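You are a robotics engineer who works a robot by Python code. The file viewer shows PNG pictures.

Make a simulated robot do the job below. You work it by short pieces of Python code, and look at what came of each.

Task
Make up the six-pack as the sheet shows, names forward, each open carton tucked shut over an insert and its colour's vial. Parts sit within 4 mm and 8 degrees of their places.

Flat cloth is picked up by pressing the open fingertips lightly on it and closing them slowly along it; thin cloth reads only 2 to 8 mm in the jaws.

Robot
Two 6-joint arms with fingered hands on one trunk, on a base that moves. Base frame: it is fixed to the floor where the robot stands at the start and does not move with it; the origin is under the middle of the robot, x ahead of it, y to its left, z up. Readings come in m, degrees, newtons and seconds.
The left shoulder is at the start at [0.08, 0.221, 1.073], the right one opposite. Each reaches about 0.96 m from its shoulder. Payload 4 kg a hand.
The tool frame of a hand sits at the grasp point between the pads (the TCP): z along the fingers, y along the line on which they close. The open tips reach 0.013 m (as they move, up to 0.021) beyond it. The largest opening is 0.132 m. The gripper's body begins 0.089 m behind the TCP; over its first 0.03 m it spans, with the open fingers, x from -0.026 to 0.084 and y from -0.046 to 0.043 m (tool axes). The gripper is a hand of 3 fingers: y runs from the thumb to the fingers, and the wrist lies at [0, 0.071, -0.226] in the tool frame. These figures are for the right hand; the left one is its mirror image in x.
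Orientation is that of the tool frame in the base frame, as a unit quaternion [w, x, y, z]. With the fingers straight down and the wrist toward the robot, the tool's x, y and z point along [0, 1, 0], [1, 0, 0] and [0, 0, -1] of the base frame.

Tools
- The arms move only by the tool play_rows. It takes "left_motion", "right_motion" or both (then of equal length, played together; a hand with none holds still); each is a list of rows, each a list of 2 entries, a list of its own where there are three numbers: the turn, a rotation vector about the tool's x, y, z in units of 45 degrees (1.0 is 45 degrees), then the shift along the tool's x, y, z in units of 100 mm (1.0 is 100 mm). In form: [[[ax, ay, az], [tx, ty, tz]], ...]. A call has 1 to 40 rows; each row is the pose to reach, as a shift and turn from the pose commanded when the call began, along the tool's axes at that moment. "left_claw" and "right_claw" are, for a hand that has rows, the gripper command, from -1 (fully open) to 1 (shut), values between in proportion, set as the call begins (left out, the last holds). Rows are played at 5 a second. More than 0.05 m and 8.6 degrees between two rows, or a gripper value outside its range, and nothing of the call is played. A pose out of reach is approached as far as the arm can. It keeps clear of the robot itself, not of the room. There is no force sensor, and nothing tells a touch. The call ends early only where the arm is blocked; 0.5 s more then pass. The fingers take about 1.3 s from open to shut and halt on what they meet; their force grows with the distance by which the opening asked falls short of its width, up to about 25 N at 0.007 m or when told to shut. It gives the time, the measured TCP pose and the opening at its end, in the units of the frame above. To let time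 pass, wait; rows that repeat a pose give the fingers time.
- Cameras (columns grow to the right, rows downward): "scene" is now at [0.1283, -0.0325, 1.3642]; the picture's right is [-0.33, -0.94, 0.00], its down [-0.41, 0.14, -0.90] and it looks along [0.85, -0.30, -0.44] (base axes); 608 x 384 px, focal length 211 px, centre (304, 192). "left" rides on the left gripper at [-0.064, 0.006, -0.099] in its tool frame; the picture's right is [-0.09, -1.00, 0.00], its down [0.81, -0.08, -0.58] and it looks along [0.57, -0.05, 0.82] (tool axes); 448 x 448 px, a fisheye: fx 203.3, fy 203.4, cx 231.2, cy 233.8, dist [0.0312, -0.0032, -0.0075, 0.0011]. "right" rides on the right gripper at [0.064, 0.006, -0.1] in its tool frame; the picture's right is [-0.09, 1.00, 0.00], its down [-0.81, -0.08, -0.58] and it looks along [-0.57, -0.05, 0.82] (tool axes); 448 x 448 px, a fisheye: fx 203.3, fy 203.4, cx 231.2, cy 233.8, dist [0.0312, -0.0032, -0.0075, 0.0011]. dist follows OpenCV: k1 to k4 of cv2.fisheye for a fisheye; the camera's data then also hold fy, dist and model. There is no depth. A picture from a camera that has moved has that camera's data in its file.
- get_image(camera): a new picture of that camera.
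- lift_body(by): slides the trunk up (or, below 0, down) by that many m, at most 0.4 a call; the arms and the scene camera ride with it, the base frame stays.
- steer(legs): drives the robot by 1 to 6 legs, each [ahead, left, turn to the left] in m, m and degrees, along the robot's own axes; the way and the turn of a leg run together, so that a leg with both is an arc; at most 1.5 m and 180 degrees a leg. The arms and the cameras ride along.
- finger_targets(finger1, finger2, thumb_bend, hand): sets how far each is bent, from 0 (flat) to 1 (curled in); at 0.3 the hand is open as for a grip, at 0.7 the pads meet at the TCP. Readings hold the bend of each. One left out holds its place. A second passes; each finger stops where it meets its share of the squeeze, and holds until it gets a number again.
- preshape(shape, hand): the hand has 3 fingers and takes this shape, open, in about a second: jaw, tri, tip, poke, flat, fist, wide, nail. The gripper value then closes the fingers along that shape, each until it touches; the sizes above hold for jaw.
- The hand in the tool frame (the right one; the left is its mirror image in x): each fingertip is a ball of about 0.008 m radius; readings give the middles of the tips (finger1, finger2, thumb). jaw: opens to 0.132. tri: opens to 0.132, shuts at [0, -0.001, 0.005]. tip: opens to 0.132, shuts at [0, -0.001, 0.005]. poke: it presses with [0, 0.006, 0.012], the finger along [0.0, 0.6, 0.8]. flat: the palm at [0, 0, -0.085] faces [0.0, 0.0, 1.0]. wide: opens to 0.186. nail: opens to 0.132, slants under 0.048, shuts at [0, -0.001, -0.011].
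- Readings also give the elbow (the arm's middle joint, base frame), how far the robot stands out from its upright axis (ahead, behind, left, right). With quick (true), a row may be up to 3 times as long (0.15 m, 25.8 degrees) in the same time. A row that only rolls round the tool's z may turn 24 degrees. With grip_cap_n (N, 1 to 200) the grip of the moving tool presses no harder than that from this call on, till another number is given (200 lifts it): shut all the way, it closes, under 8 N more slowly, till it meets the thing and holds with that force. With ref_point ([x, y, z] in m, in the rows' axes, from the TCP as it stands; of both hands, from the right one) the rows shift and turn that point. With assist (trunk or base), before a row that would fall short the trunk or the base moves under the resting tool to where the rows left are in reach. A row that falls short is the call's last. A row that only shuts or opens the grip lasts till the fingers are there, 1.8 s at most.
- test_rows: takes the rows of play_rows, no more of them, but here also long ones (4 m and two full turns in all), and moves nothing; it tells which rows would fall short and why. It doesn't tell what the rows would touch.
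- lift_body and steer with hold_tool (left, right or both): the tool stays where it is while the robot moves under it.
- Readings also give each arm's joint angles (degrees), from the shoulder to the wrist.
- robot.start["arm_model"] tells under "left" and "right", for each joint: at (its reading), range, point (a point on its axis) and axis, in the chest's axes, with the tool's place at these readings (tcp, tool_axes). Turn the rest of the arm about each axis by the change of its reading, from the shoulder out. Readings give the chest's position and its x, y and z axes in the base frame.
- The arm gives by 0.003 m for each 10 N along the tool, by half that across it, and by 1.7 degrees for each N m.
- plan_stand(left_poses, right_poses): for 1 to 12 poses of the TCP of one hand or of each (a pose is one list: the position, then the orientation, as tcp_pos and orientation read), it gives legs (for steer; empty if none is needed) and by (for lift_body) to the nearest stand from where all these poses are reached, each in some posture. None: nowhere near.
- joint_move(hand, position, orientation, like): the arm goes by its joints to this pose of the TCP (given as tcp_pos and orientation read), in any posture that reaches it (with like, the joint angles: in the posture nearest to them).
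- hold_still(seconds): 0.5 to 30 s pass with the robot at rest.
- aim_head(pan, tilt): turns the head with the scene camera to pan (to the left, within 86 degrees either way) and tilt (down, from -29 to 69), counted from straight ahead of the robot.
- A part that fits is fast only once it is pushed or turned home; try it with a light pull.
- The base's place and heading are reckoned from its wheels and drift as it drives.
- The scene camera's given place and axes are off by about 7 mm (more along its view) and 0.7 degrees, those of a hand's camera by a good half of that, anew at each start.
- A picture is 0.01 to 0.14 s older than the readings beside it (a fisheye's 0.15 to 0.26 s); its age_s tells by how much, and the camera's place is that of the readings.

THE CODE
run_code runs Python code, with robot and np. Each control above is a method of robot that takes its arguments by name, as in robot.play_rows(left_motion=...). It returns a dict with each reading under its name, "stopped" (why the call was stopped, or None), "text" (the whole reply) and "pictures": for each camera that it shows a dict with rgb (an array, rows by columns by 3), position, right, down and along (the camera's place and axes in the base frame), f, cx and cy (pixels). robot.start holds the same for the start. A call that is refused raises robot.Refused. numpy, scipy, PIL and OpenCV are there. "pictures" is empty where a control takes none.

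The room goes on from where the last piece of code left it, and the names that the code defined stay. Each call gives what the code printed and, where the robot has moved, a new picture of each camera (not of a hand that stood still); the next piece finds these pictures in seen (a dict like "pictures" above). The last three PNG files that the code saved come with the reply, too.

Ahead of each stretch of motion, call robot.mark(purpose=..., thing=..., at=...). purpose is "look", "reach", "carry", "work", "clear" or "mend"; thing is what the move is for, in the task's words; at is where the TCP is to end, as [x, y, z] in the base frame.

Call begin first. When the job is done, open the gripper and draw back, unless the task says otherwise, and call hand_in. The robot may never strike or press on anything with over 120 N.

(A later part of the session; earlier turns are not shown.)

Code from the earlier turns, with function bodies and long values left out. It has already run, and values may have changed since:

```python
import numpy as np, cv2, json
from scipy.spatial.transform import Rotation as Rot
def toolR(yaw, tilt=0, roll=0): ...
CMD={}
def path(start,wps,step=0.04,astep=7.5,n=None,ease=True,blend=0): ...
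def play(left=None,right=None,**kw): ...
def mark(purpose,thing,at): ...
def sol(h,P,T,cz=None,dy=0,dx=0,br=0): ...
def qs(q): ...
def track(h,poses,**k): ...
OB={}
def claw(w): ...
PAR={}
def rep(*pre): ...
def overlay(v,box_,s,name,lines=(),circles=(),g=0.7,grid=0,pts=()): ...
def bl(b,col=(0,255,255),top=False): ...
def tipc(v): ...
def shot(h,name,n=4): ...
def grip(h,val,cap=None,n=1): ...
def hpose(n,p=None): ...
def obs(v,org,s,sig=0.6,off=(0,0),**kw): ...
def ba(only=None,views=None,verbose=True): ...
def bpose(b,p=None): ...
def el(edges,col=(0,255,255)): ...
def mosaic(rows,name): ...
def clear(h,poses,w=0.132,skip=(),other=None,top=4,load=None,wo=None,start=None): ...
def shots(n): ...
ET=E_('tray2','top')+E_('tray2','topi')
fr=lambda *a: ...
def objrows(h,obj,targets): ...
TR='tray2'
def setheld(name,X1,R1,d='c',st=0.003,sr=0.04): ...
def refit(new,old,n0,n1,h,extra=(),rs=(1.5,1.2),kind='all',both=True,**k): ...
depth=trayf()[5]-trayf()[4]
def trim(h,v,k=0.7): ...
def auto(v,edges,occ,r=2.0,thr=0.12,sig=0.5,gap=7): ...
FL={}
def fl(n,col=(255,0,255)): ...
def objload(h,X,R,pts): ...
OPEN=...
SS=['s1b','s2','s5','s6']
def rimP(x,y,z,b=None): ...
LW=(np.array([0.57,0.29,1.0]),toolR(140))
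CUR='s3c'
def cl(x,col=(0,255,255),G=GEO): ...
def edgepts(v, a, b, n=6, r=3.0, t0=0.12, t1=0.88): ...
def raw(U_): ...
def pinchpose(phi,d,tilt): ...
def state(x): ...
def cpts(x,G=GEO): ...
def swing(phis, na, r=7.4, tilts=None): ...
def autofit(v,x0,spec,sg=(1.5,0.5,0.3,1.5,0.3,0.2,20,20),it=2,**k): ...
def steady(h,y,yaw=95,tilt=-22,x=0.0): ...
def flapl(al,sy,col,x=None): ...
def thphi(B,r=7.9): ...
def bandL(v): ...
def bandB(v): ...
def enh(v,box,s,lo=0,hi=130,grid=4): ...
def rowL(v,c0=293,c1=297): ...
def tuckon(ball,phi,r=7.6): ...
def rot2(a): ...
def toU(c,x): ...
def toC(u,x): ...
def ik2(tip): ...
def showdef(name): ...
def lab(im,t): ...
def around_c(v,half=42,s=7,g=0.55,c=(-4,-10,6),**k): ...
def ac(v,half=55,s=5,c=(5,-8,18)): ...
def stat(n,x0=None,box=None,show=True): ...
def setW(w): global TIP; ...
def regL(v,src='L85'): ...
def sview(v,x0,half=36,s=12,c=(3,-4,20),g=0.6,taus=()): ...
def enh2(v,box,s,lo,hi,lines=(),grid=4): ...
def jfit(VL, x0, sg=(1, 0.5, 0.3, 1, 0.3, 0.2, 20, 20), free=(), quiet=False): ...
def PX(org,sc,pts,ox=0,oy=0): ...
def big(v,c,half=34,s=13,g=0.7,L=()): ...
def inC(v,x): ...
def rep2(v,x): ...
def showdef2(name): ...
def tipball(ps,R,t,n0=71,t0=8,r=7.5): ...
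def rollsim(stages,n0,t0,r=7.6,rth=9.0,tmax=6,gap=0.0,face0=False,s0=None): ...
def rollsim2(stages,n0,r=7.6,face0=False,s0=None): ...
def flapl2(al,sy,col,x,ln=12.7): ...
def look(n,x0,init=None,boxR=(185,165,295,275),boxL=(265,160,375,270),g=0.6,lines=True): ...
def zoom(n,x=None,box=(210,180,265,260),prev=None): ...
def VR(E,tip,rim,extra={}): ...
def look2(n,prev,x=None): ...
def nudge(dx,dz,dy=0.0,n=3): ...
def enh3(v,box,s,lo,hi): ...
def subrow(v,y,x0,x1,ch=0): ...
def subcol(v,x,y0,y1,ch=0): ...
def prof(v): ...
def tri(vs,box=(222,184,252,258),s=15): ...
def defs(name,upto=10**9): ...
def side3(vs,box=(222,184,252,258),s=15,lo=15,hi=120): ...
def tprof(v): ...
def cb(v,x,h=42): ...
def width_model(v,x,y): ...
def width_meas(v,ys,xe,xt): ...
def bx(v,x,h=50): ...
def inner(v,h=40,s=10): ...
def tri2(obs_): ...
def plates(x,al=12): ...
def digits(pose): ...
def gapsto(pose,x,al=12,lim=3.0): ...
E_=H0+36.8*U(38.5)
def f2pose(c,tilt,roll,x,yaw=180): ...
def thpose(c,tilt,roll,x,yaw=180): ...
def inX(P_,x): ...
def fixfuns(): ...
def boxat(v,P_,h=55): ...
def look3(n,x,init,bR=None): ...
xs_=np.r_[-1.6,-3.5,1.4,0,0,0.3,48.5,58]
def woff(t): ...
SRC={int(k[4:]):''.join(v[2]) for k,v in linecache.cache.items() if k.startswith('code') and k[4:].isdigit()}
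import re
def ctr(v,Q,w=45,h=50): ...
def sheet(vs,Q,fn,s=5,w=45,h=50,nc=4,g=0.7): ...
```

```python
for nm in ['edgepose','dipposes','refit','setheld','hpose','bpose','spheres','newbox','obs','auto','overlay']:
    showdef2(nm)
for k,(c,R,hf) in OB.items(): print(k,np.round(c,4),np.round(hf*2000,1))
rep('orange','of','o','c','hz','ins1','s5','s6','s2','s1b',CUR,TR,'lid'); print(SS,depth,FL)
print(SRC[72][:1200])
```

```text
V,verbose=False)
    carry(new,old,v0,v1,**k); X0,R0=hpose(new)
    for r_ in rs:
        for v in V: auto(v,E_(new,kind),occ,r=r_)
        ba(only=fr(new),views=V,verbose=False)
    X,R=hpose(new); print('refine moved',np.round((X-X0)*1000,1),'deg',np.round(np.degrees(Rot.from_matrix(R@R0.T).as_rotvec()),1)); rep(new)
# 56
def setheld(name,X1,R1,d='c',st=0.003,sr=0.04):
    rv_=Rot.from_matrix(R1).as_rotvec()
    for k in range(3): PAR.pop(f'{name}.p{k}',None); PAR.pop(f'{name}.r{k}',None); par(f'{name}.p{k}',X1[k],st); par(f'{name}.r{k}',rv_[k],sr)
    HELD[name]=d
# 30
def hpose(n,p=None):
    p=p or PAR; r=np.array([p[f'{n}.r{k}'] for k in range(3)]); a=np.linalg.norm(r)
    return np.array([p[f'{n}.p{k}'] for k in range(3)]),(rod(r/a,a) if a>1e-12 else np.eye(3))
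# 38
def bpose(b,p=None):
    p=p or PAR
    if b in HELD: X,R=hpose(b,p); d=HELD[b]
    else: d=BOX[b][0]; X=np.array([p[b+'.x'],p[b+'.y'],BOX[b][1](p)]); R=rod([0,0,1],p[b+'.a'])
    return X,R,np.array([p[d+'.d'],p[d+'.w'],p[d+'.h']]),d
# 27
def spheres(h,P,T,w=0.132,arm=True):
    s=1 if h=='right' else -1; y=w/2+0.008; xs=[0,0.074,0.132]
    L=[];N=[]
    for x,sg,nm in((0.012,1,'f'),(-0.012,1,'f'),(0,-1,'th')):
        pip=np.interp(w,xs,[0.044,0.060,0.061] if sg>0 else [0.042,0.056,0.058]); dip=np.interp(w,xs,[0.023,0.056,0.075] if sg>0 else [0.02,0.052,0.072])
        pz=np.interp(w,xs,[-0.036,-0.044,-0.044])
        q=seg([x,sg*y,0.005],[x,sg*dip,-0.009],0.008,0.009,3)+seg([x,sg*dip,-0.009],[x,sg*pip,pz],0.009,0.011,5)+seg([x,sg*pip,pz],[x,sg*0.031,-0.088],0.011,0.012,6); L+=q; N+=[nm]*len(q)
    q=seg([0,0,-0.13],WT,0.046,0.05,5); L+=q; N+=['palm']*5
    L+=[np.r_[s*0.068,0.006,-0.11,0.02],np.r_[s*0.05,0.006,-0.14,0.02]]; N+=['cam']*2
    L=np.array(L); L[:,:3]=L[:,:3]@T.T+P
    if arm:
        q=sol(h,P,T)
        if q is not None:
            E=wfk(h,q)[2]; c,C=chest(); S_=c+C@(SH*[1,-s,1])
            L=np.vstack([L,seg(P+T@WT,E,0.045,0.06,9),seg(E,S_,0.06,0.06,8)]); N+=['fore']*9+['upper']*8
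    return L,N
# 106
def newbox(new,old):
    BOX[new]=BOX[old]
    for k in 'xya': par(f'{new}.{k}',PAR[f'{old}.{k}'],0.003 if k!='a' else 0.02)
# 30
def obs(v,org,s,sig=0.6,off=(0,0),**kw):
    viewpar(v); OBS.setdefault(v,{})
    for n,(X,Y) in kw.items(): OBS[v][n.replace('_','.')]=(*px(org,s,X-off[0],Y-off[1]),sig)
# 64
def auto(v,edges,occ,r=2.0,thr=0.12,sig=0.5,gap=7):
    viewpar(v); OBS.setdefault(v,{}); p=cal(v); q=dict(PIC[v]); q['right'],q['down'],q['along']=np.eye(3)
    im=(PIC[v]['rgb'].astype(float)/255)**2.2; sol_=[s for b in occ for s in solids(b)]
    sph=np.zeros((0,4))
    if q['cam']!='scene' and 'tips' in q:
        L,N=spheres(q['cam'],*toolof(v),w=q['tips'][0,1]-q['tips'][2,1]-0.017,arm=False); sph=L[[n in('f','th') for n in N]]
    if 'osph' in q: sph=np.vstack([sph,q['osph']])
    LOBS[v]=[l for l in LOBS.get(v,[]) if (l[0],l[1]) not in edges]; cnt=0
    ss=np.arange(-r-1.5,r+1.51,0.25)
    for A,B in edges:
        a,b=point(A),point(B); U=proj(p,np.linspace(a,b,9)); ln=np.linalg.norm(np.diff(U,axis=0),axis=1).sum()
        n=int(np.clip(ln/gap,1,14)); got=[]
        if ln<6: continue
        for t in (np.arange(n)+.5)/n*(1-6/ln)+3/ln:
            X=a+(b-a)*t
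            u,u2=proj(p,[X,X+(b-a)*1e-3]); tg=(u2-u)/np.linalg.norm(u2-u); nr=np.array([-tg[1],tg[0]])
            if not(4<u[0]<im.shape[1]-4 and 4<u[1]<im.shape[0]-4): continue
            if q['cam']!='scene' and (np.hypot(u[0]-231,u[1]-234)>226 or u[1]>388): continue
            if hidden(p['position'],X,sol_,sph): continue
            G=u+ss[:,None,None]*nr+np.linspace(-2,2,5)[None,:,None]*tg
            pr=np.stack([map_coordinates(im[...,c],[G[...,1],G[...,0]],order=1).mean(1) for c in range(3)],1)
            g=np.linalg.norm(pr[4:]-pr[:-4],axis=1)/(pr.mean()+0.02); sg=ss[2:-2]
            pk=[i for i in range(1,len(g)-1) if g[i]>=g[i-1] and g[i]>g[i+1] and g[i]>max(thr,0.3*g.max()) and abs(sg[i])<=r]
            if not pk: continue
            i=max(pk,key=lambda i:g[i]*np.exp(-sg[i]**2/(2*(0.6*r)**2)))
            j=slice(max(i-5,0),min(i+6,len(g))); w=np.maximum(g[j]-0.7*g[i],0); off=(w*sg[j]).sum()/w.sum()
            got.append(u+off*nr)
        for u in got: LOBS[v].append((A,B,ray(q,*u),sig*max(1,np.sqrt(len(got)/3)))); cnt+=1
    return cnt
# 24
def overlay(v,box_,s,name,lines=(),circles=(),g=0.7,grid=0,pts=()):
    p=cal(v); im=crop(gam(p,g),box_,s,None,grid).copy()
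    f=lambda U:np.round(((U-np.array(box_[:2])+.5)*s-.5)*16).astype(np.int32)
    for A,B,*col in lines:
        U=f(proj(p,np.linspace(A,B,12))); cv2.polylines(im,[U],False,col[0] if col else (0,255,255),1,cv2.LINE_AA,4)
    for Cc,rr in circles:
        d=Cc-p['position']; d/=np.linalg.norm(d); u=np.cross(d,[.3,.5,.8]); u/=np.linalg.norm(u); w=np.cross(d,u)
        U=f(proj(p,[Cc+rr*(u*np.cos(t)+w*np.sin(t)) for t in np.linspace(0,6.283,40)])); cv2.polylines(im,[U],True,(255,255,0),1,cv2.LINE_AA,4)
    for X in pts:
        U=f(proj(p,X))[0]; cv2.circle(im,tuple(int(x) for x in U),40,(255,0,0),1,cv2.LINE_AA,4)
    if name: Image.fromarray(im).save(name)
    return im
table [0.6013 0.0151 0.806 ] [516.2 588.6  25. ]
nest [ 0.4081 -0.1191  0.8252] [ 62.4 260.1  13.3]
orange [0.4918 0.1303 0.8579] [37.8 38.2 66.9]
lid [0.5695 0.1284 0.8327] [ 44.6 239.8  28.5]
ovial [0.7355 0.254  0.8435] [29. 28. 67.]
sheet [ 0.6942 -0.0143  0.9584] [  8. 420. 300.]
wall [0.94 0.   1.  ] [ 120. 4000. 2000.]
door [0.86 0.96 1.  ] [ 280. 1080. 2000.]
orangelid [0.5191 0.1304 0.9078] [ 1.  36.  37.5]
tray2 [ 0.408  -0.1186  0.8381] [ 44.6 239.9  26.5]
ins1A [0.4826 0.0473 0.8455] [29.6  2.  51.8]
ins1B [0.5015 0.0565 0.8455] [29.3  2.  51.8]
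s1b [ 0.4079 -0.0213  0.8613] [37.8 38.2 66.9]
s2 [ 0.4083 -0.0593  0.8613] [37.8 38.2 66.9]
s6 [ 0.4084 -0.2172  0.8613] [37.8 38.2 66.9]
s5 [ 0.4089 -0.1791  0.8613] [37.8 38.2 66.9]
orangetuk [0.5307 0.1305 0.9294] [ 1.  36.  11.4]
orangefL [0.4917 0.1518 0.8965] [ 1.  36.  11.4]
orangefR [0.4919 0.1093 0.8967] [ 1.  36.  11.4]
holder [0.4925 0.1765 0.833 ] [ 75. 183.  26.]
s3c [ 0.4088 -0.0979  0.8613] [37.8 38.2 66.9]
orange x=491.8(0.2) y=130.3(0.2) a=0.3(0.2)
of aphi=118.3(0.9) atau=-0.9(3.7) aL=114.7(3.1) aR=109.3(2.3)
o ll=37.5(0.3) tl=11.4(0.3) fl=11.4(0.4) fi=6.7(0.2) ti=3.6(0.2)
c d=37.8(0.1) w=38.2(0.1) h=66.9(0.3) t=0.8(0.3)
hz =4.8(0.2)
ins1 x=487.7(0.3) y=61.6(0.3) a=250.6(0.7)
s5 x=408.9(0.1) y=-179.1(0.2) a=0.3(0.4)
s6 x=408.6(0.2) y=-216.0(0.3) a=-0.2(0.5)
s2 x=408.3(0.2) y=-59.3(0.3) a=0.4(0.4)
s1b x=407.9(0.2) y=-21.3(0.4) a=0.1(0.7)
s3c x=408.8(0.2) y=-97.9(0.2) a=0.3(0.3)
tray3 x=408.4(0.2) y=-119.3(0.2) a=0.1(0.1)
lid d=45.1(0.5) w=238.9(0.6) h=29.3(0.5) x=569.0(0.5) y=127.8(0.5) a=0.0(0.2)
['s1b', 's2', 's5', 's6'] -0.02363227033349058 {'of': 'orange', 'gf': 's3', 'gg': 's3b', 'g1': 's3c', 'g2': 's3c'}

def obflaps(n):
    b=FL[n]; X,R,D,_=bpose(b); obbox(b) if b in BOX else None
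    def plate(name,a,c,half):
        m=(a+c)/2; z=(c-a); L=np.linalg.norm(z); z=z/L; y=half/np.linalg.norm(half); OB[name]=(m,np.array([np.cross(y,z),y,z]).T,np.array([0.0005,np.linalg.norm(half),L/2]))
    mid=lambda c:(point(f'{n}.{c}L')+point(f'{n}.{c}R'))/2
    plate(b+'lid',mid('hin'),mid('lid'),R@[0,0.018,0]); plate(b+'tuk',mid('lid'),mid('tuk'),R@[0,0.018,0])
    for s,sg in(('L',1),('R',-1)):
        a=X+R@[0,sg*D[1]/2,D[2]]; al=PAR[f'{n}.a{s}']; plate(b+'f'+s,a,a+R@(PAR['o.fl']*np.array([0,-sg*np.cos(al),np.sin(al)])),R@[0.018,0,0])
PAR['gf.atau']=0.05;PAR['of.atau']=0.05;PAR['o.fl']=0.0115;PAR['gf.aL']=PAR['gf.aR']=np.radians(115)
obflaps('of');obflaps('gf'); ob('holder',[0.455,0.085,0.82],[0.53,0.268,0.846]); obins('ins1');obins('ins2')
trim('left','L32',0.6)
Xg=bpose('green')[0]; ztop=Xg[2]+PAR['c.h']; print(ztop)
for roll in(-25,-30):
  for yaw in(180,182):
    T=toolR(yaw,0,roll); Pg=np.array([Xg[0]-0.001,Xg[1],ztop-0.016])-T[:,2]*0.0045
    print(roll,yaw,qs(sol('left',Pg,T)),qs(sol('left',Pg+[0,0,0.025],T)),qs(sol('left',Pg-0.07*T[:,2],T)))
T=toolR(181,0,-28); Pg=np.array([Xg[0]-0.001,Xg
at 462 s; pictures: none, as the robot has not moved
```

```python
for nm in ['edgepose','dipposes','refit','vialpick','capfix','inspick','inspose','hins']:
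    showdef2(nm)
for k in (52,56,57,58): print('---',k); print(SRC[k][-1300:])
Xg=bpose('orange')[0]; ztop=Xg[2]+PAR['c.h']
for roll in(10,0,-10):
  for tilt in (0,):
    T=toolR(180,tilt,roll); Pg=np.array([Xg[0],Xg[1],ztop-0.016])-T[:,2]*0.0045
    print(roll,qs(sol('right',Pg,T)),qs(sol('right',Pg+[0,0,0.07],T)),'slot',qs(sol('right',[0.4085,-0.14,0.883],T)),qs(sol('right',[0.4085,-0.14,0.96],T)))
```

```text
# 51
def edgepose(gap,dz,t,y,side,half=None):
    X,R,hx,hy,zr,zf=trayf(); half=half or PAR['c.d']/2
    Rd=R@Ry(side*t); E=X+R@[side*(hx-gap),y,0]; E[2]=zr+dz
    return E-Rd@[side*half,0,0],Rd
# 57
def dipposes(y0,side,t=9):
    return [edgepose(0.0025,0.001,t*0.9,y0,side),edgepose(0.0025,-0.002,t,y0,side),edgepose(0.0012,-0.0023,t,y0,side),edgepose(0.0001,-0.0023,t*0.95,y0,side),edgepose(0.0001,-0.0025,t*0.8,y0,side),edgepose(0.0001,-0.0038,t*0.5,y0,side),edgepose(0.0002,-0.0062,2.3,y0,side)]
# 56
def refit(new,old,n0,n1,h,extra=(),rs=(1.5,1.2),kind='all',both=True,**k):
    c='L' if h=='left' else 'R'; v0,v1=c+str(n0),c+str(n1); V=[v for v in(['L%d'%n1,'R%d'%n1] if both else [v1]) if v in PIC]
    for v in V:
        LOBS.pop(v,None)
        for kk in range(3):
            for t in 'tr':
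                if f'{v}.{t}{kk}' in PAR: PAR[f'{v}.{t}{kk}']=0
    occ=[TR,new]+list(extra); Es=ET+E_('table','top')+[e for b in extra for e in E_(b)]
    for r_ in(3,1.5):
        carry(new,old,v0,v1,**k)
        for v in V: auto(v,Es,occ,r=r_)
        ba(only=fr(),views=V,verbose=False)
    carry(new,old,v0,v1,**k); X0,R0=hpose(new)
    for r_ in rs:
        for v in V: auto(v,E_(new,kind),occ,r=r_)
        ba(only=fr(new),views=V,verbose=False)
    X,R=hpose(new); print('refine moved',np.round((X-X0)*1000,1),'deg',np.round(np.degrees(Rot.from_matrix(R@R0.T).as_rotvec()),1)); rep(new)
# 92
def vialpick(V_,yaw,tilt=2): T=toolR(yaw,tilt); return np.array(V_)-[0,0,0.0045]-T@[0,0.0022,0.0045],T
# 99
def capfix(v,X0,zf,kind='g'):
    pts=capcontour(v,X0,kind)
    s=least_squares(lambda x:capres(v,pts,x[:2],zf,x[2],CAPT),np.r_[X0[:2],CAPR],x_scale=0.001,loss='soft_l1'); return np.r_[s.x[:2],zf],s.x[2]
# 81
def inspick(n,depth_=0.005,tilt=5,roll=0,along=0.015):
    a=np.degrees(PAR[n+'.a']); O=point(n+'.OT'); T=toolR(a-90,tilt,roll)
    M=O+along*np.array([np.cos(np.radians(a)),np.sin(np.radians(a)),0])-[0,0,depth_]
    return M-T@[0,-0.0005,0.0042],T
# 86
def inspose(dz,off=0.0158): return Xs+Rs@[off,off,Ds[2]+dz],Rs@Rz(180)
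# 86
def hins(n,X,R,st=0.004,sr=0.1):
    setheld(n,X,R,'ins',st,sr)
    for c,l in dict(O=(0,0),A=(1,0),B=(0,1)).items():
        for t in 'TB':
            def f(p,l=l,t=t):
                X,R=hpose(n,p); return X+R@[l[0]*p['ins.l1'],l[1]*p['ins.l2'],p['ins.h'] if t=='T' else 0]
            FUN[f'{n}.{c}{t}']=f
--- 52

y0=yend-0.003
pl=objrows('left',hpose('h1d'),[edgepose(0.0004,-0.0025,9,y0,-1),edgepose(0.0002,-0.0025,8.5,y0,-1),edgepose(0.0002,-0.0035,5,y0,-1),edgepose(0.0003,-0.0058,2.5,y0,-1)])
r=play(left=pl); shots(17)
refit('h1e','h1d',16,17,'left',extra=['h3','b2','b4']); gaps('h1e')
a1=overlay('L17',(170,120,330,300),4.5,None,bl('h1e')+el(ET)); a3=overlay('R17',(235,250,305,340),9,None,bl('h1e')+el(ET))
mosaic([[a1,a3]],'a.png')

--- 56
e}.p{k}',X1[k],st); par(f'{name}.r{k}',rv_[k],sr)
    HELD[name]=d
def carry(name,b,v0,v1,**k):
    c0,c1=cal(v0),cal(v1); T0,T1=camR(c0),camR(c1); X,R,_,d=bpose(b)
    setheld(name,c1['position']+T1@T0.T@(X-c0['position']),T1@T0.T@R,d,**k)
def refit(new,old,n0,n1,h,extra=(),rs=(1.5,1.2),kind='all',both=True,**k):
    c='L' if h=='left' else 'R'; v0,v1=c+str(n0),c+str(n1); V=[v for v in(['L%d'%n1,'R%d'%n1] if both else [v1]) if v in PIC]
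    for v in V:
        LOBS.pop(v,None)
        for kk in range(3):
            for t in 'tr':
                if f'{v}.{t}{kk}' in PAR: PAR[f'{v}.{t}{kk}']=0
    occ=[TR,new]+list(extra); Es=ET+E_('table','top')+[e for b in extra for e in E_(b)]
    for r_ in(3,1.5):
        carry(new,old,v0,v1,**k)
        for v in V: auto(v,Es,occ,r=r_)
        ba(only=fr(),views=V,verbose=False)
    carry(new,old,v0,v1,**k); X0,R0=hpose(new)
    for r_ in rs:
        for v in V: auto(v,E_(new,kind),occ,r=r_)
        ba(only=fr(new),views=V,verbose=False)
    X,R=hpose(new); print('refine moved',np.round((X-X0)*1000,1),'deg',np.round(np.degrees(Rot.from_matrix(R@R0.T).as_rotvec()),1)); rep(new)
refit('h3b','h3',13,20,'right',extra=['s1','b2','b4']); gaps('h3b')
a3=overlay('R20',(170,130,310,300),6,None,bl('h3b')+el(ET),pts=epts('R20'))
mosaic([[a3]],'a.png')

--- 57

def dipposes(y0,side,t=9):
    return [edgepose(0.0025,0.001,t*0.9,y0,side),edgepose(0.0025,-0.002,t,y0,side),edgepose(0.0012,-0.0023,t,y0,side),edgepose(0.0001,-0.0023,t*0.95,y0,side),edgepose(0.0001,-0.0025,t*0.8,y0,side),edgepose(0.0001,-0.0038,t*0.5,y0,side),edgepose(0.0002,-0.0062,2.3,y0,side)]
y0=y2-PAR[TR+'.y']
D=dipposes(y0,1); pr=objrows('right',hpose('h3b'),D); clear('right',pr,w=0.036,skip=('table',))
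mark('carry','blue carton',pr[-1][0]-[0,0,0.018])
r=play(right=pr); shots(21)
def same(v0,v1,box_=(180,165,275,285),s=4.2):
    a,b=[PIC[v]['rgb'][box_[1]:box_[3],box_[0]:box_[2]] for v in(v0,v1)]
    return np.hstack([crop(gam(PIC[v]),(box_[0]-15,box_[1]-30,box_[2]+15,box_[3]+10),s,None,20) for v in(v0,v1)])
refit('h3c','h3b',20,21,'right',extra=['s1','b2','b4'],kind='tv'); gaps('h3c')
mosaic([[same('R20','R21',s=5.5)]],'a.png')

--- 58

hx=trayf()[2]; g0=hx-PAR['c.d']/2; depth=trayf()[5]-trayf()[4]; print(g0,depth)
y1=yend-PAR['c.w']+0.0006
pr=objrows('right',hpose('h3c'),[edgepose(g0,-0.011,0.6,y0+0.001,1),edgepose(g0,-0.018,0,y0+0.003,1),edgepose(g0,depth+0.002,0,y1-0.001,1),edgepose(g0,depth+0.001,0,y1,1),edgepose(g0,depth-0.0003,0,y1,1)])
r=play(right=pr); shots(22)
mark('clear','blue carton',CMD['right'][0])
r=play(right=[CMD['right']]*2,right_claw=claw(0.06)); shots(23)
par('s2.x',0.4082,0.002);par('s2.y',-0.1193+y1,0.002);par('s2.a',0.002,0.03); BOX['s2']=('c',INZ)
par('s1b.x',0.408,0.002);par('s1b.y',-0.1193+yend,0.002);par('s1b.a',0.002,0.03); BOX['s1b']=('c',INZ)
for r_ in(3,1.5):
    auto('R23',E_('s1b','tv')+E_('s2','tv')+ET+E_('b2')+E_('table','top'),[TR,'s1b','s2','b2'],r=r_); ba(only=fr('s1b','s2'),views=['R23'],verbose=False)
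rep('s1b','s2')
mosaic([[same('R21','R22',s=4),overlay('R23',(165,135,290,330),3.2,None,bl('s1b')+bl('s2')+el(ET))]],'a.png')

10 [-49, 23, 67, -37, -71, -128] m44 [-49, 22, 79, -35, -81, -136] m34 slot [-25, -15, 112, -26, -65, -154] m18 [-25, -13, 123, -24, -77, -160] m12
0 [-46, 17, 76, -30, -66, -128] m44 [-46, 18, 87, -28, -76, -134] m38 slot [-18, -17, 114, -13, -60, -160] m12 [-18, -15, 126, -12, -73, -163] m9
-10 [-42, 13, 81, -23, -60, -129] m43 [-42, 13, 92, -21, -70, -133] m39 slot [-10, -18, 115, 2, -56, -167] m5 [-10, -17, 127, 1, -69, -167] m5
at 462 s; pictures: none, as the robot has not moved
```

```python
for k in range(84,104):
    s=SRC[k]
    if re.search(r'play\(|grip\(',s): print('---',k); print('\n'.join(l[:260] for l in s.split('\n') if l and not l.startswith(('mosaic','overlay','def ','    ','a1=','a2='))))
print(LW)
```

```text
--- 84
mark('clear','green carton',pl2[2][0])
r=play(left=pl1+pl2[:3],left_claw=claw(0.1))
mark('reach','insert',GI[0])
r=play(left=pl2[3:],left_claw=claw(0.03)); shot('left','L39')
for r_ in(4,2):
rep('L39')
--- 85
obs('L39',(140,110),6,0.6,ins2_OB=(597,156),ins2_BB=(820,194),ins2_BT=(841,449),ins2_OT=(555,409),ins2_AT=(530,588))
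ba(only=fr(),views=['L39'],verbose=False); rep('L39'); trim('left','L39',0.9)
GI=inspick('ins2',depth_=0.0075,roll=22,along=0.0158)
pl=path(CMD['left'],[(GI[0]+[0,0,0.012],GI[1]),GI],step=0.012)
r=play(left=pl); shot('left','L40a')
r=grip('left',1,5); shot('left','L40')
--- 87
pl=up+jway('left',[[-42,28,0,72,-20,-95,0],[-32,9,0,106,15,-92,60],(GH[0]+[0.004,0.022,0.03],GH[1]),GH],start=up[-1],astep=8.2)
clear('left',pl,w=0.002,load=INS,skip=('table',),top=6)
mark('carry','insert',GH[0]-[0,0,0.038])
r=play(left=pl); shot('left','L41')
for r_ in(4,2):
rep('L41')
c0,c1=cal('L40'),cal('L41'); D_=camR(c1)@camR(c0).T; hins('i2b',c1['position']+D_@(Xi-c0['position']),D_@Ri)
--- 88
X,R=hpose('i2b'); hins('i2b',X,R,0.0015,0.03)
obs('L41',(160,80),6,0.6,i2b_OB=(490,443),i2b_BB=(744,495),i2b_BT=(772,856),i2b_OT=(424,797),i2b_AT=(393,968))
ba(only=fr('i2b'),views=['L41'],verbose=False); X,R=hpose('i2b'); print(Rs.T@(X-Xs)-[0,0,Ds[2]],np.degrees(Rot.from_matrix(R@Rz(180).T@Rs.T).as_rotvec()))
pl=objrows('left',(X,R),[inspose(0.010,0.0145),inspose(0.001,0.0145),inspose(-0.007,0.015),inspose(-0.014,0.0156),inspose(-0.019,0.0158)])
clear('left',pl,w=0.002,skip=('table',),top=4)
r=play(left=pl); shot('left','L42')
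for r_ in(4,2):
c0,c1=cal('L41'),cal('L42'); D_=camR(c1)@camR(c0).T; hins('i2c',c1['position']+D_@(X-c0['position']),D_@R); print(Rs.T@(hpose('i2c')[0]-Xs)-[0,0,Ds[2]])
--- 89
mark('clear','insert',[0.39,-0.075,0.965])
r=play(left=[CMD['left']]*2,left_claw=claw(0.016))
P,T=CMD['left']
pl=path(CMD['left'],[(P+[-0.003,0.003,0.02],toolR(91,4,14)),([0.385,-0.075,0.962],toolR(95,0,-8))],step=0.02,blend=0.8); clear('left',pl,w=0.016,skip=('table',))
r=play(left=pl,left_claw=claw(0.045)); shot('left','L43',8)
SS=['s1b','s2','s5','s6']
reg('L43',['lid'])
insert('i3',0.408+0.0158,-0.0975+0.0158,180,lambda p:INZ(p)+0.001)
crop(gam(PIC['L43'],0.5),(200,90,330,210),9,'b.png',10)
--- 92
trim('left','L43',0.6); PAR['gf.aL']=np.radians(120); obflaps('gf')
GVp=vialpick(GV,92); print(GVp[0])
pl=path(CMD['left'],[([0.43,-0.05,0.963],toolR(94,1,-3)),(GVp[0]+[0.001,0.006,0.07],GVp[1]),(GVp[0]+[0,0,0.03],GVp[1]),GVp],step=0.025,blend=0.7)
clear('left',pl,w=0.045,skip=('table',),top=5)
mark('reach','green vial',GVp[0])
r=play(left=pl); shot('left','L44'); reg('L44',['lid'])
P,T=vtool('L44'); print('cap top in tool',T.T@(GV-P))
--- 93
r=grip('left',1,10); shot('left','L45')
reg('L45',['lid']); Xv=vialfit('L45',GV,np.eye(3)); P,T=vtool('L45'); VT=T.T@(Xv-P); VR=T.T.copy(); print('cap',Xv-GV,'in tool',VT)
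OB.pop('gvial')
VP=[[0.015*np.cos(a),0.015*np.sin(a),z] for a in np.linspace(0,6.28,8,endpoint=False) for z in(0,0.02,0.04)]
Xb=Xv-[0,0,VH]; LOADV=objload('left',Xb,np.eye(3),VP)
CUR='s3'
GH=objrows('left',(Xb,np.eye(3)),[vpose(-0.001,-0.001,0.008)])[0]; P,T=CMD['left']; print(GH[0])
pl=path(CMD['left'],[(P+[0,0,0.06],T),(P+[-0.02,0,0.096],T),([0.412,-0.052,0.977],T),(GH[0]+[0,0.004,0.014],T),GH],step=0.025,blend=0.6)
clear('left',pl,w=0.02,load=LOADV,skip=('table',),top=6)
mark('carry','green vial',GH[0]-[0,0,0.044])
r=play(left=pl); shot('left','L46'); reg('L46')
P,T=vtool('L46'); Xv=P+T@VT; Rv=T@VR; print('vial bottom in carton',Xv-Rv@[0,0,VH]-bpose(CUR)[0]-[0,0,PAR['c.h']],Rv[:,2])
--- 100
Xb=Xb+[0.0005,0,0]
tg=[vpose(-0.0010,-0.0020,0.007,0.5),vpose(-0.0008,-0.0008,0.002,2),vpose(-0.001,-0.001,-0.004,3),vpose(-0.0022,-0.0024,-0.008,4),vpose(-0.003,-0.0032,-0.010,4.5)]
rows=objrows('left',(Xb,Rv),tg)
clear('left',rows,w=0.012,skip=('s3',))
mark('carry','green vial',rows[-1][0])
r=play(left=rows)
VT=T46.T@(Xv+[0.0005,0,0]-P46); VR=T46.T@Rv
shot('left','L47'); Xv,Rv,Xb=vnow('L47')
a=overlay('L47',(175,125,285,255),7,None,lines=vl2(Xv,Rv)+bl('s3')); b=overlay('L47',(175,125,285,255),7,None)
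--- 101
tg=[vpose(-0.0033,-0.0034,-0.0125,4.5),vpose(-0.0034,-0.0036,-0.015,4.5),vpose(-0.0034,-0.0036,-0.0175,4.5),vpose(-0.0033,-0.0035,-0.0195,4.2)]
rows=objrows('left',(Xb,Rv),tg)
r=play(left=rows)
shot('left','L48'); Xv,Rv,Xb=vnow('L48'); print(PIC['L47']['tips'],PIC['L48']['tips'])
a=overlay('L48',(175,125,285,255),7,None,lines=vl2(Xv,Rv)+bl('s3')); b=overlay('L48',(175,125,285,255),7,None)
--- 102
Xb=Xb+[0.0003,0,0]
tg=[vpose(-0.0025,-0.002,-0.025,3.2),vpose(-0.0005,-0.0003,-0.030,1.8),vpose(0.0010,0.0010,-0.034,0.5),vpose(0.0012,0.0012,-0.036,0),vpose(-0.0002,0.0002,-0.0365,0),vpose(-0.0005,0.0,-0.0365,0)]
rows=objrows('left',(Xb,Rv),tg)
clear('left',rows,w=0.012,skip=('s3',),top=6)
r=play(left=rows)
shot('left','L49'); Xv,Rv,Xb=vnow('L49'); print(PIC['L49']['tips'])
for c,_ in tipc('L49'): print(np.round((Rs.T@(c-Xs)-[0,0,Ds[2]])*1000,1))
a=overlay('L49',(165,125,295,265),6,None,lines=vl2(Xv,Rv)+bl('s3')+fl('gf')); b=overlay('L49',(165,125,295,265),6,None)
--- 103
P,T=CMD['left']
rows=[(P+[-0.0005,0.001,0.001],T),(P+[-0.001,0.002,0.003],T),(P+[-0.0015,0.003,0.005],T)]
mark('clear','green vial',rows[-1][0])
r=play(left=rows,left_claw=claw(0.026))
shot('left','L50'); reg('L50'); print(PIC['L50']['tips'])
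print(rel(vtips('L50')))
Xt=Xs+[-0.0005,0,0.0008+VH]
a=overlay('L50',(165,125,295,265),6,None,lines=vl2(Xt,np.eye(3))[:24]+bl('s3')+fl('gf')); b=overlay('L50',(165,125,295,265),6,None)
(array([0.57, 0.29, 1.  ]), array([[-0.6428, -0.766 ,  0.    ],
       [-0.766 ,  0.6428,  0.    ],
       [ 0.    ,  0.    , -1.    ]]))
at 462 s; pictures: none, as the robot has not moved
```

```python
Xg=bpose('orange')[0]; ztop=Xg[2]+PAR['c.h']
Tg=toolR(180,0,0); Pg=np.array([Xg[0],Xg[1],ztop-0.016])-Tg[:,2]*0.0045; GR=(Pg,Tg)
_,O_,R_=cpts(xs_); E_g=O_+R_@np.array([-0.007,0,0.014]); OB['glid']=(E_g,np.eye(3),np.array([0.012,0.019,0.014]))
P,T=CMD['left']; print(P)
pl=path(CMD['left'],[(P+[0,0.004,0.03],T),([0.44,0.10,1.0],toolR(110,-14)),([0.54,0.30,1.02],toolR(132,-3)),([0.62,0.33,1.0],toolR(140,0))],step=0.04,blend=0.7)
P,T=CMD['right']; print(P)
H=(Pg+[0,-0.02,0.055],Tg)
pr=path(CMD['right'],[(P+[0,0,0.012],toolR(180,-15)),(P+[0.002,0.003,0.04],toolR(180,-10)),([0.43,-0.02,0.965],toolR(180,-4)),([0.487,0.07,0.955],Tg),H],step=0.03,blend=0.7)
pr=[CMD['right']]+pr
print(len(pl),len(pr))
clear('left',pl,w=0.02,skip=('table',),other=pr,wo=0.1,top=5)
clear('right',pr[:4],w=0.05,skip=('table','glid'),other=pl,top=5)
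clear('right',pr[4:],w=0.102,skip=('table',),other=pl[4:],top=6,start=pr[3])
p2=path(H,[(Pg+[0,-0.004,0.018],Tg),GR],step=0.02)
clear('right',p2,w=0.102,skip=('table',),other=[pl[-1]],top=6,start=H)
track('left',pl[-3:])
```

```text
[ 0.409  -0.0297  0.9079]
[ 0.3908 -0.1015  0.9122]
14 12
left rows 14 step 0.037 4.4 margin 18 dq 8 | s1b 14mm r0 f; OTHER 27mm r0 th/th; s2 28mm r0 th; glid 32mm r0 th; s3c 43mm r0 th
right rows 4 step 0.026 4.5 margin 22 dq 9 | s3c 14mm r0 th; s2 23mm r0 f; OTHER 28mm r0 th/th; tray2 45mm r0 f; s5 47mm r0 f
right rows 8 step 0.028 1.9 margin 27 dq 6 | orangetuk 9mm r7 th; orangelid 15mm r7 th; glid 38mm r0 f; orangefR 41mm r7 th; orange 48mm r7 th; orangefL 51mm r7 f
right rows 4 step 0.020 0.0 margin 38 dq 4 | orangetuk -3mm r3 th; orangelid 6mm r3 th; lid 20mm r3 th; holder 28mm r3 th; orange 32mm r3 f; orangefR 33mm r1 f
[0.572 0.312 1.012] [19, 16, 100, 37, -93, 126] m22
[0.606 0.325 1.003] [18, 21, 92, 34, -89, 127] m26
[0.62 0.33 1.  ] [18, 22, 88, 33, -87, 128] m28
at 462 s; pictures: none, as the robot has not moved
```

```python
for roll in(22,28,32):
    Tg=toolR(180,0,roll); Pg=np.array([Xg[0],Xg[1],ztop-0.016])-Tg[:,2]*0.0045
    print(roll,Tg[:,2],qs(sol('right',Pg,Tg)),qs(sol('right',Pg+[0,0,0.06],Tg)),qs(sol('right',[0.4085,-0.137,0.883],Tg)),qs(sol('right',[0.4085,-0.137,0.96],Tg)))
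    for w in(0.102,0.036): clear('right',[(Pg,Tg)],w=w,skip=('table','orange'),other=[pl[-1]],top=4,start=(Pg,Tg))
Tg=toolR(180,0,28); Pg=np.array([Xg[0],Xg[1],ztop-0.016])-Tg[:,2]*0.0045; GR=(Pg,Tg)
H=(Pg+[0.002,0.006,0.024],Tg)
pr=[CMD['right']]+path(CMD['right'],[(P+[0,0,0.012],toolR(180,-15)),(P+[0.002,0.003,0.04],toolR(180,-10,2)),([0.43,-0.02,0.965],toolR(180,-4,12)),([0.49,0.09,0.962],toolR(180,0,24)),(Pg+[0.004,0.006,0.056],Tg),H],step=0.03,blend=0.7)
print(len(pr))
clear('right',pr[:4],w=0.05,skip=('table','glid'),other=pl,top=5)
clear('right',pr[4:],w=0.102,skip=('table',),other=pl[4:],top=6,start=pr[3])
```

```text
22 [-0.     -0.3746 -0.9272] [-52, 30, 53, -45, -75, -127] m40 [-52, 29, 66, -43, -83, -135] m32 [-33, -11, 107, -39, -72, -151] m21 [-33, -10, 118, -37, -82, -159] m13
right rows 1 step 0.000 0.0 margin 40 dq 0 | orangetuk -3mm r0 th; orangelid 5mm r0 th; lid 20mm r0 th; holder 25mm r0 f
right rows 1 step 0.000 0.0 margin 40 dq 0 | orangetuk -6mm r0 th; orangelid -2mm r0 th; orangefR 8mm r0 f; orangefL 13mm r0 f
28 [-0.     -0.4695 -0.8829] [-53, 35, 42, -49, -76, -125] m39 [-53, 32, 58, -47, -85, -135] m30 [-36, -9, 103, -44, -75, -150] m22 [-36, -8, 115, -42, -85, -159] m13
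right rows 1 step 0.000 0.0 margin 39 dq 0 | orangetuk 2mm r0 th; orangelid 6mm r0 th; lid 20mm r0 th; holder 24mm r0 f
right rows 1 step 0.000 0.0 margin 39 dq 0 | orangetuk -0mm r0 th; orangelid 0mm r0 th; orangefR 8mm r0 f; orangefL 13mm r0 th
32 [-0.     -0.5299 -0.848 ] [-54, 40, 32, -51, -76, -123] m30 [-54, 35, 52, -50, -85, -134] m30 [-38, -8, 101, -47, -77, -149] m23 [-38, -7, 113, -46, -86, -159] m13
right rows 1 step 0.000 0.0 margin 30 dq 0 | orangetuk 6mm r0 th; orangelid 8mm r0 th; lid 20mm r0 th; holder 24mm r0 f
right rows 1 step 0.000 0.0 margin 30 dq 0 | orangetuk 3mm r0 th; orangelid 3mm r0 th; orangefR 7mm r0 f; orangefL 13mm r0 th
14
right rows 4 step 0.026 5.0 margin 22 dq 10 | s3c 14mm r0 th; s2 23mm r0 f; OTHER 28mm r0 th/th; tray2 45mm r0 f; s5 47mm r0 f
right rows 10 step 0.028 3.8 margin 27 dq 11 | OTHER 4mm r8 palm/fore; orangetuk 9mm r9 th; orangelid 15mm r9 th; orange 30mm r9 f; orangefL 31mm r8 f; orangefR 35mm r9 f
at 462 s; pictures: none, as the robot has not moved
```

```python
Tg=toolR(180,0,30); Pg=np.array([Xg[0],Xg[1],ztop-0.016])-Tg[:,2]*0.0045; GR=(Pg,Tg)
H=(Pg+[0.002,0.006,0.024],Tg); P,T=CMD['right']
pr=[CMD['right']]+path(CMD['right'],[(P+[0,0,0.012],toolR(180,-15)),(P+[0.002,0.003,0.04],toolR(180,-10,2)),([0.43,-0.02,0.965],toolR(180,-4,12)),([0.49,0.09,0.962],toolR(180,0,25)),(Pg+[0.004,0.006,0.056],Tg),H],step=0.03,blend=0.7)
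P,T=CMD['left']
pl=path(CMD['left'],[(P+[0,0.004,0.03],T),([0.44,0.12,1.0],toolR(110,-14)),([0.53,0.33,1.03],toolR(130,-3)),([0.58,0.42,1.03],toolR(138,0))],step=0.044,blend=0.7)
clear('left',pl,w=0.02,skip=('table',),other=pr,wo=0.1,top=5)
clear('right',pr[4:],w=0.102,skip=('table',),other=pl[4:],top=4,start=pr[3])
clear('right',[GR,(Pg+[0,0,0.04],Tg)],w=0.102,skip=('table',),other=pl[-1:],top=7,start=GR); track('left',pl[-1:])
```

```text
left rows 13 step 0.044 4.6 margin 14 dq 7 | s1b 16mm r0 f; OTHER 29mm r0 th/th; s2 30mm r0 th; glid 35mm r0 th; s3c 46mm r0 th
right rows 10 step 0.028 3.8 margin 27 dq 12 | orangetuk 9mm r9 th; orangelid 15mm r9 th; orange 30mm r9 f; orangefL 31mm r8 f
right rows 2 step 0.040 0.0 margin 33 dq 13 | orangetuk 4mm r0 th; orangelid 7mm r0 th; lid 20mm r0 th; holder 24mm r0 f; orangefL 30mm r0 th; orange 32mm r0 th; orangefR 35mm r0 f
[0.58 0.42 1.03] [29, 24, 91, 38, -98, 120] m17
at 462 s; pictures: none, as the robot has not moved
```

```python
mark('reach','orange carton',GR[0])
r=play(left=pl,right=pr+[pr[-1]],right_claw=claw(0.102),grip_cap_n=200)
shots(205)
for r_ in(4,2):
    auto('R205',E_('orange','tv')+E_('lid')+E_('table','top')+ET+[e for b in SS for e in E_(b,'tv')],['orange','lid',TR,CUR]+SS,r=r_); ba(only=fr(),views=['R205'],verbose=False)
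rep('R205')
b_=boxat('R205',Xg+[0.01,0,0.067],70)
mosaic([[overlay('R205',b_,6,None,bl('orange')+fl('of'),tipc('R205'),grid=20),overlay('R205',b_,6,None)]],'a.png')
```

```text
t 466.1 stopped None chest [0.2819, -0.003, 1.4717]
  left [0.5793 0.4203 1.034 ] err mm [-0.7  0.3  4. ] deg 0.3 w 0.0074 q [29.0, 23.5, 0.0, 93.1, 38.2, -98.9, 121.0]
  right [0.4927 0.138  0.9049] err mm [-1.1 -0.6  1.7] deg 0.6 w 0.1015 q [-54.2, 35.1, 0.0, 47.1, -48.6, -81.1, -128.9]
R205 t0=-0.2(0.2) r0=-0.1(0.1) t1=0.0(0.2) r1=0.1(0.1) t2=1.7(0.2) r2=0.0(0.0)
at 466 s; pictures: scene, right, left, a.png
```

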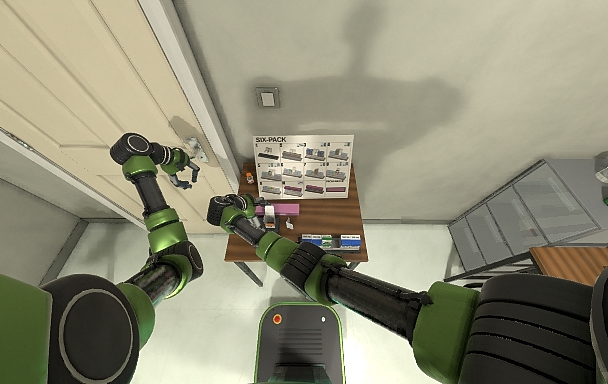

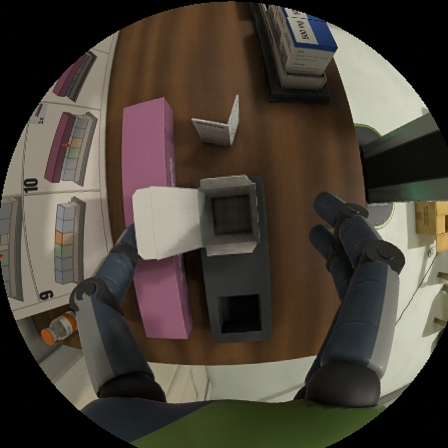

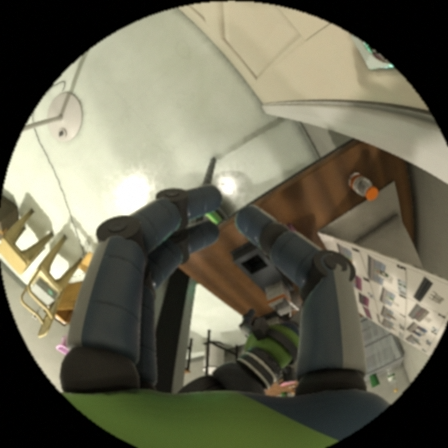

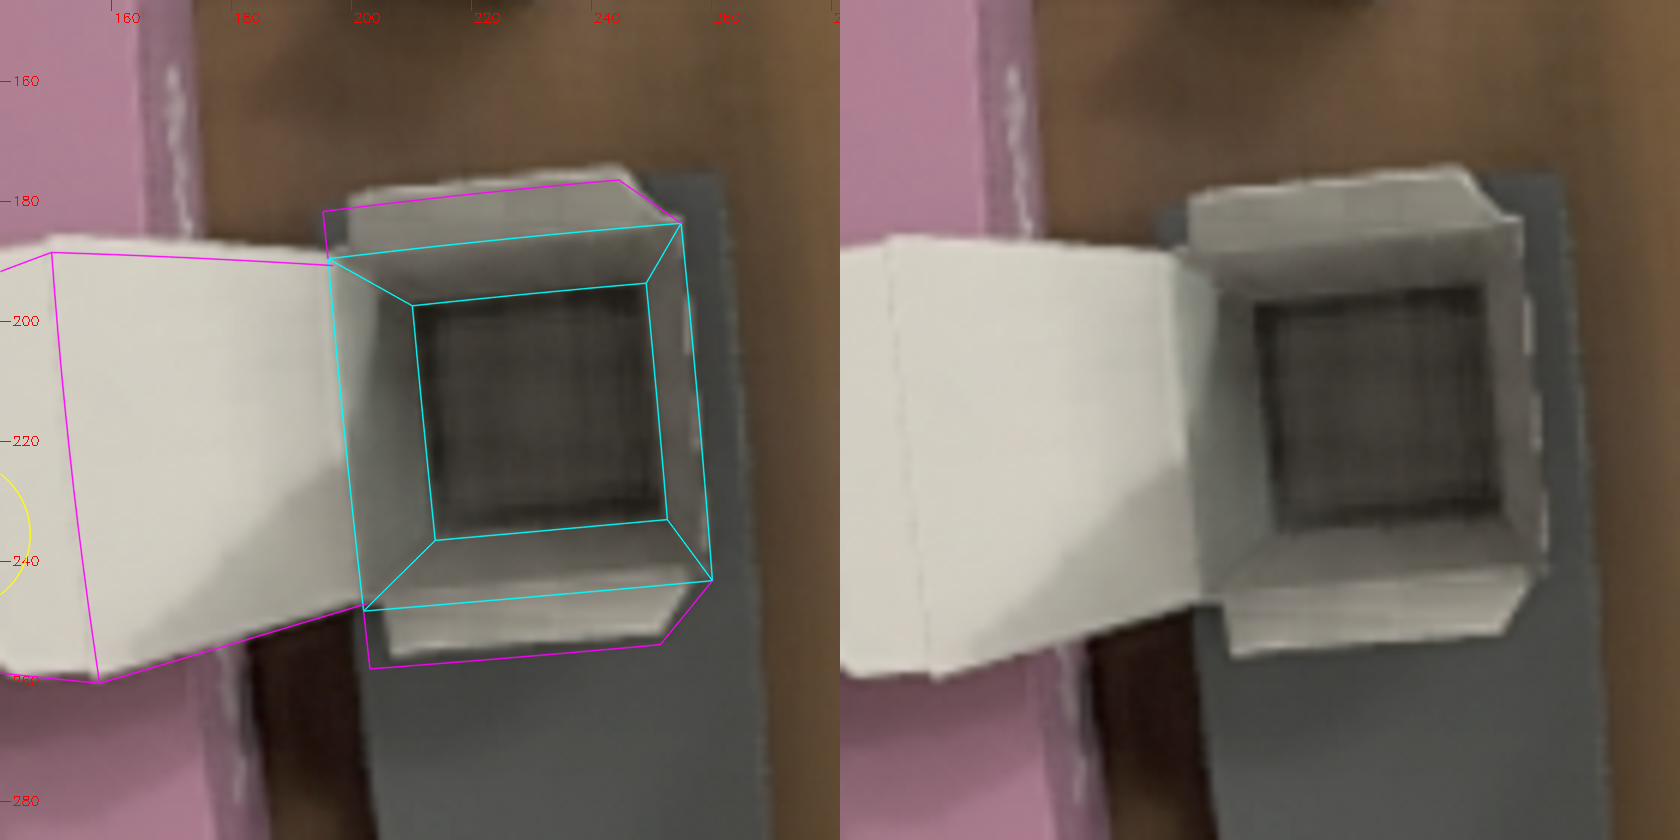

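```python
trim('right','R205',0.8)
Pg2=Pg+[0,-0.0006,0]; GR=(Pg2,Tg)
p=path(CMD['right'],[GR],step=0.02); clear('right',p,w=0.09,skip=('table',),top=5)
r=play(right=p,right_claw=claw(0.092))
r=grip('right',1,8); shot('right','R206')
for r_ in(4,2):
    auto('R206',E_('lid')+E_('table','top')+ET+[e for b in SS for e in E_(b,'tv')],['orange','lid',TR,CUR]+SS,r=r_); ba(only=fr(),views=['R206'],verbose=False)
rep('R206')
b_=boxat('R206',Xg+[0.008,0,0.067],85); print(b_)
mosaic([[overlay('R206',b_,5,None,bl('orange')+fl('of'),tipc('R206'),grid=20),overlay('R206',b_,5,None)]],'a.png')
```

```text
trim right [-1.3  0.5  0.9] [ 0.56  0.26 -0.34]
right rows 2 step 0.013 0.1 margin 36 dq 3 | orangetuk 4mm r1 th; orangelid 7mm r1 th; lid 20mm r1 th; holder 20mm r1 f; orange 26mm r0 f
t 467.0 stopped None chest [0.2817, -0.0032, 1.4717]
  right [0.4918 0.1322 0.8801] err mm [0.  0.2 0.9] deg 0.5 w 0.0885 q [-54.0, 35.8, 0.0, 41.3, -50.0, -77.9, -125.2]
t 469.6 stopped None chest [0.2818, -0.0031, 1.4717]
  right [0.492  0.1324 0.8801] err mm [0.1 0.5 0.9] deg 0.4 w 0.0346 q [-54.0, 35.8, 0.0, 41.3, -49.9, -77.9, -125.2]
  tips [[0.0121, 0.0254, 0.0048], [-0.0121, 0.0257, 0.0046], [0.0013, -0.0247, 0.004]] [0.59, 0.59, 0.6]
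R206 t0=0.2(0.3) r0=0.1(0.1) t1=1.0(0.4) r1=0.0(0.1) t2=-0.1(0.2) r2=0.1(0.1)
(126, 146, 296, 316)
at 470 s; pictures: scene, right, a.png
```

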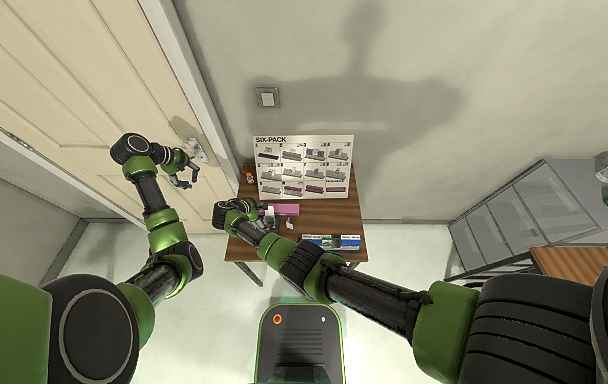

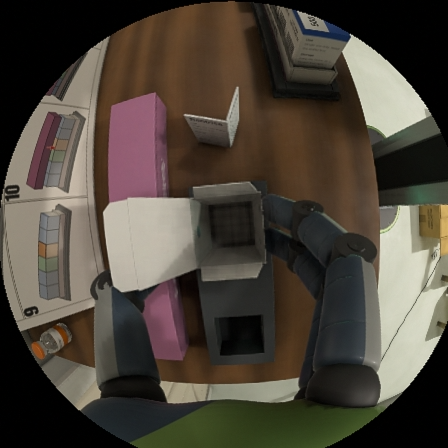

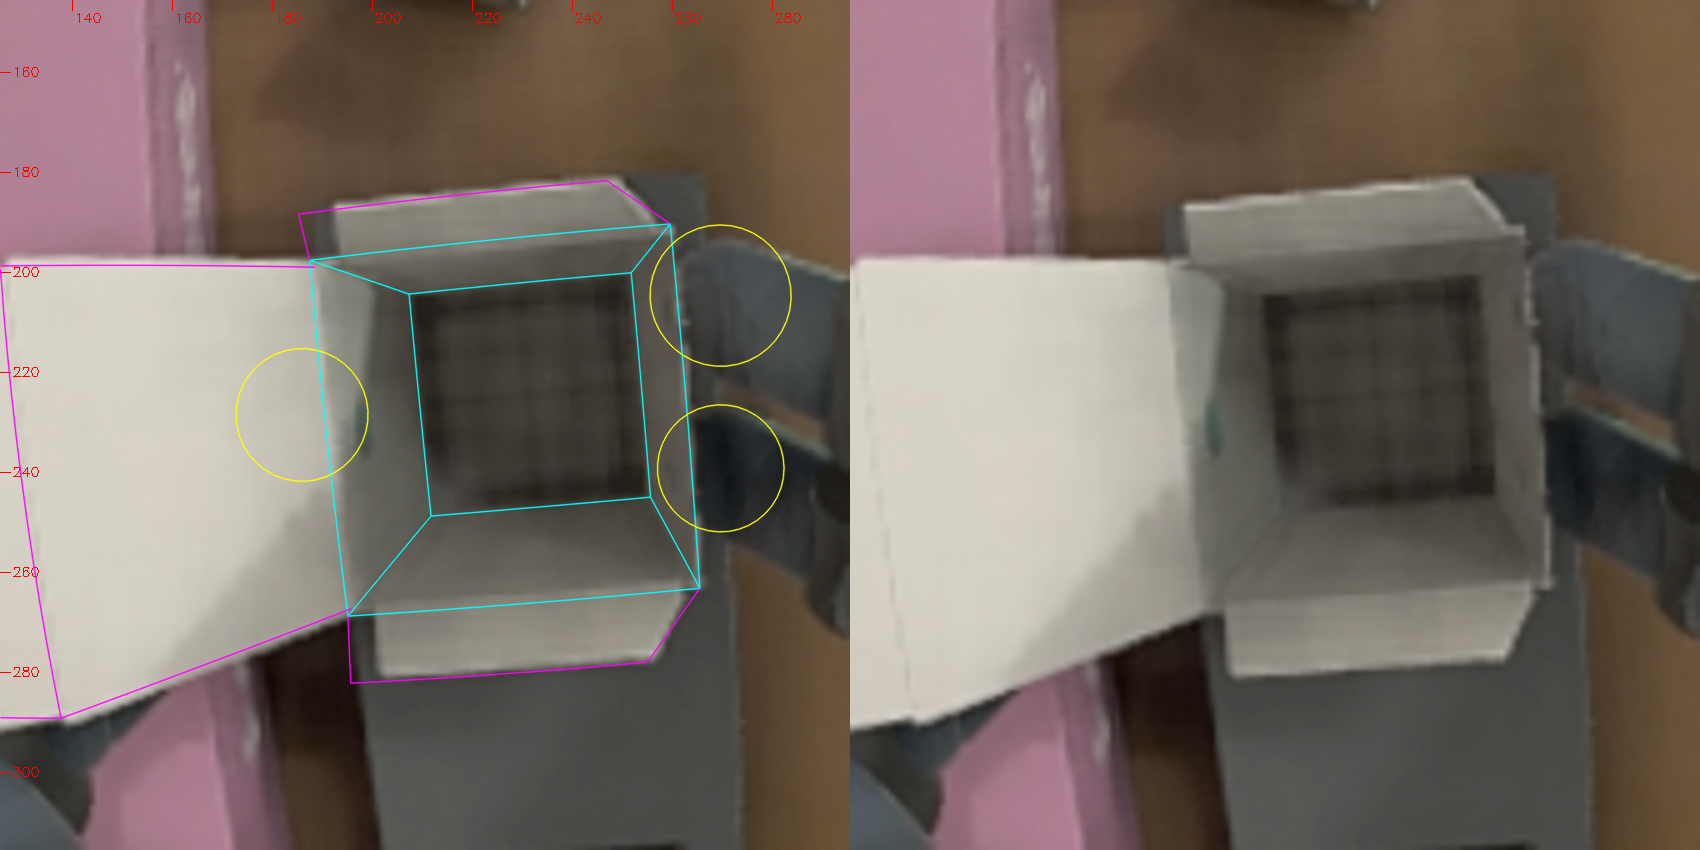

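```python
setheld('ho',*bpose('orange')[:2],st=0.004)
obs('R206',(126,146),5,0.6,ho_FRT=(673,228),ho_FLT=(703,586),ho_BRT=(318,261),ho_BLT=(351,613),ho_FRBi=(628,276),ho_FLBi=(645,494),ho_BRBi=(413,294),ho_BLBi=(433,513))
ba(only=fr('ho'),views=['R206'],verbose=False); rep('ho','R206')
X,R=hpose('ho'); print(np.round((X-Xg)*1000,1),np.round(np.degrees(Rot.from_matrix(R).as_rotvec()),1))
trim('right','R206',1.0)
for k in [k for k in OB if k.startswith('orange')]: OB.pop(k)
Xt=np.array([0.4078,-0.1445,0.9065]); GH=objrows('right',(X,R),[(Xt,np.eye(3))])[0]; P,T=CMD['right']
pre=[(P+[0,0,0.010],T),(P+[0,0,0.026],T)]
pr=pre+path(pre[-1],[(P+[-0.002,-0.003,0.05],T),([0.478,0.05,0.955],T),([0.466,-0.08,0.964],GH[1]),(GH[0]+[0.04,-0.001,0.004],GH[1]),GH],step=0.03,blend=0.6)
LO_=objload('right',X,R,OPEN)
clear('right',pr,w=0.036,load=LO_,skip=('table','holder'),top=6); print(np.round(GH[0],4))
```

```text
ho p0=491.9(0.3) r0=-0.2(0.3) p1=130.2(0.3) r1=-0.4(0.3) p2=823.5(0.6) r2=-0.0(0.3)
R206 t0=0.2(0.3) r0=0.1(0.1) t1=1.0(0.4) r1=0.0(0.1) t2=-0.1(0.2) r2=0.1(0.1)
[ 0.1 -0.1 -0.9] [-0.2 -0.4 -0. ]
trim right [0.4 0.1 0.5] [-0.12 -0.12 -0.31]
right rows 15 step 0.029 0.1 margin 10 dq 9 | glid 5mm r14 LOAD; s5 12mm r14 LOAD; s3c 14mm r14 LOAD; ins1A 18mm r4 LOAD; ins1B 18mm r4 LOAD; s2 21mm r10 LOAD
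[ 0.4086 -0.1428  0.9628]
at 470 s; pictures: none, as the robot has not moved
```

```python
mark('carry','orange carton',GH[0]-[0,-0.004,0.078])
r=play(right=pr+[pr[-1]]); shots(207); print(r['right_fingertips'])
refit('ho2','ho',206,207,'right',extra=SS,kind='top',rs=(1.2,),both=False,st=0.001,sr=0.01); rep('R207')
b_=boxat('R207',np.array([0.412,-0.14,0.93]),85); print(b_)
L=bl('ho2')+el(ET)+bl('s5',top=True)+bl('s6',top=True)+cl(np.r_[xs_[:6],38,104])
mosaic([[overlay('R207',b_,5,None,L,grid=20),overlay('R207',b_,5,None)]],'a.png')
```

```text
t 473.9 stopped None chest [0.2807, -0.0042, 1.4702]
  right [ 0.4114 -0.1429  0.9638] err mm [ 2.8 -0.   1. ] deg 0.1 w 0.0354 q [-36.5, -8.3, 0.0, 115.7, -43.6, -85.9, -159.8]
[[0.0119, 0.0246, 0.0052], [-0.012, 0.0245, 0.0049], [0.0001, -0.0248, 0.003]]
refine moved [-0.1 -0.1 -0.3] deg [-0.1 -0.   0.3]
ho2 p0=412.0(0.6) r0=0.1(0.5) p1=-144.2(0.6) r1=-0.4(0.5) p2=910.1(0.5) r2=0.6(0.4)
R207 t0=-1.5(0.3) r0=-0.1(0.1) t1=0.8(0.4) r1=-0.1(0.1) t2=-2.6(0.2) r2=-0.2(0.1)
(146, 146, 316, 316)
at 474 s; pictures: scene, right, a.png
```

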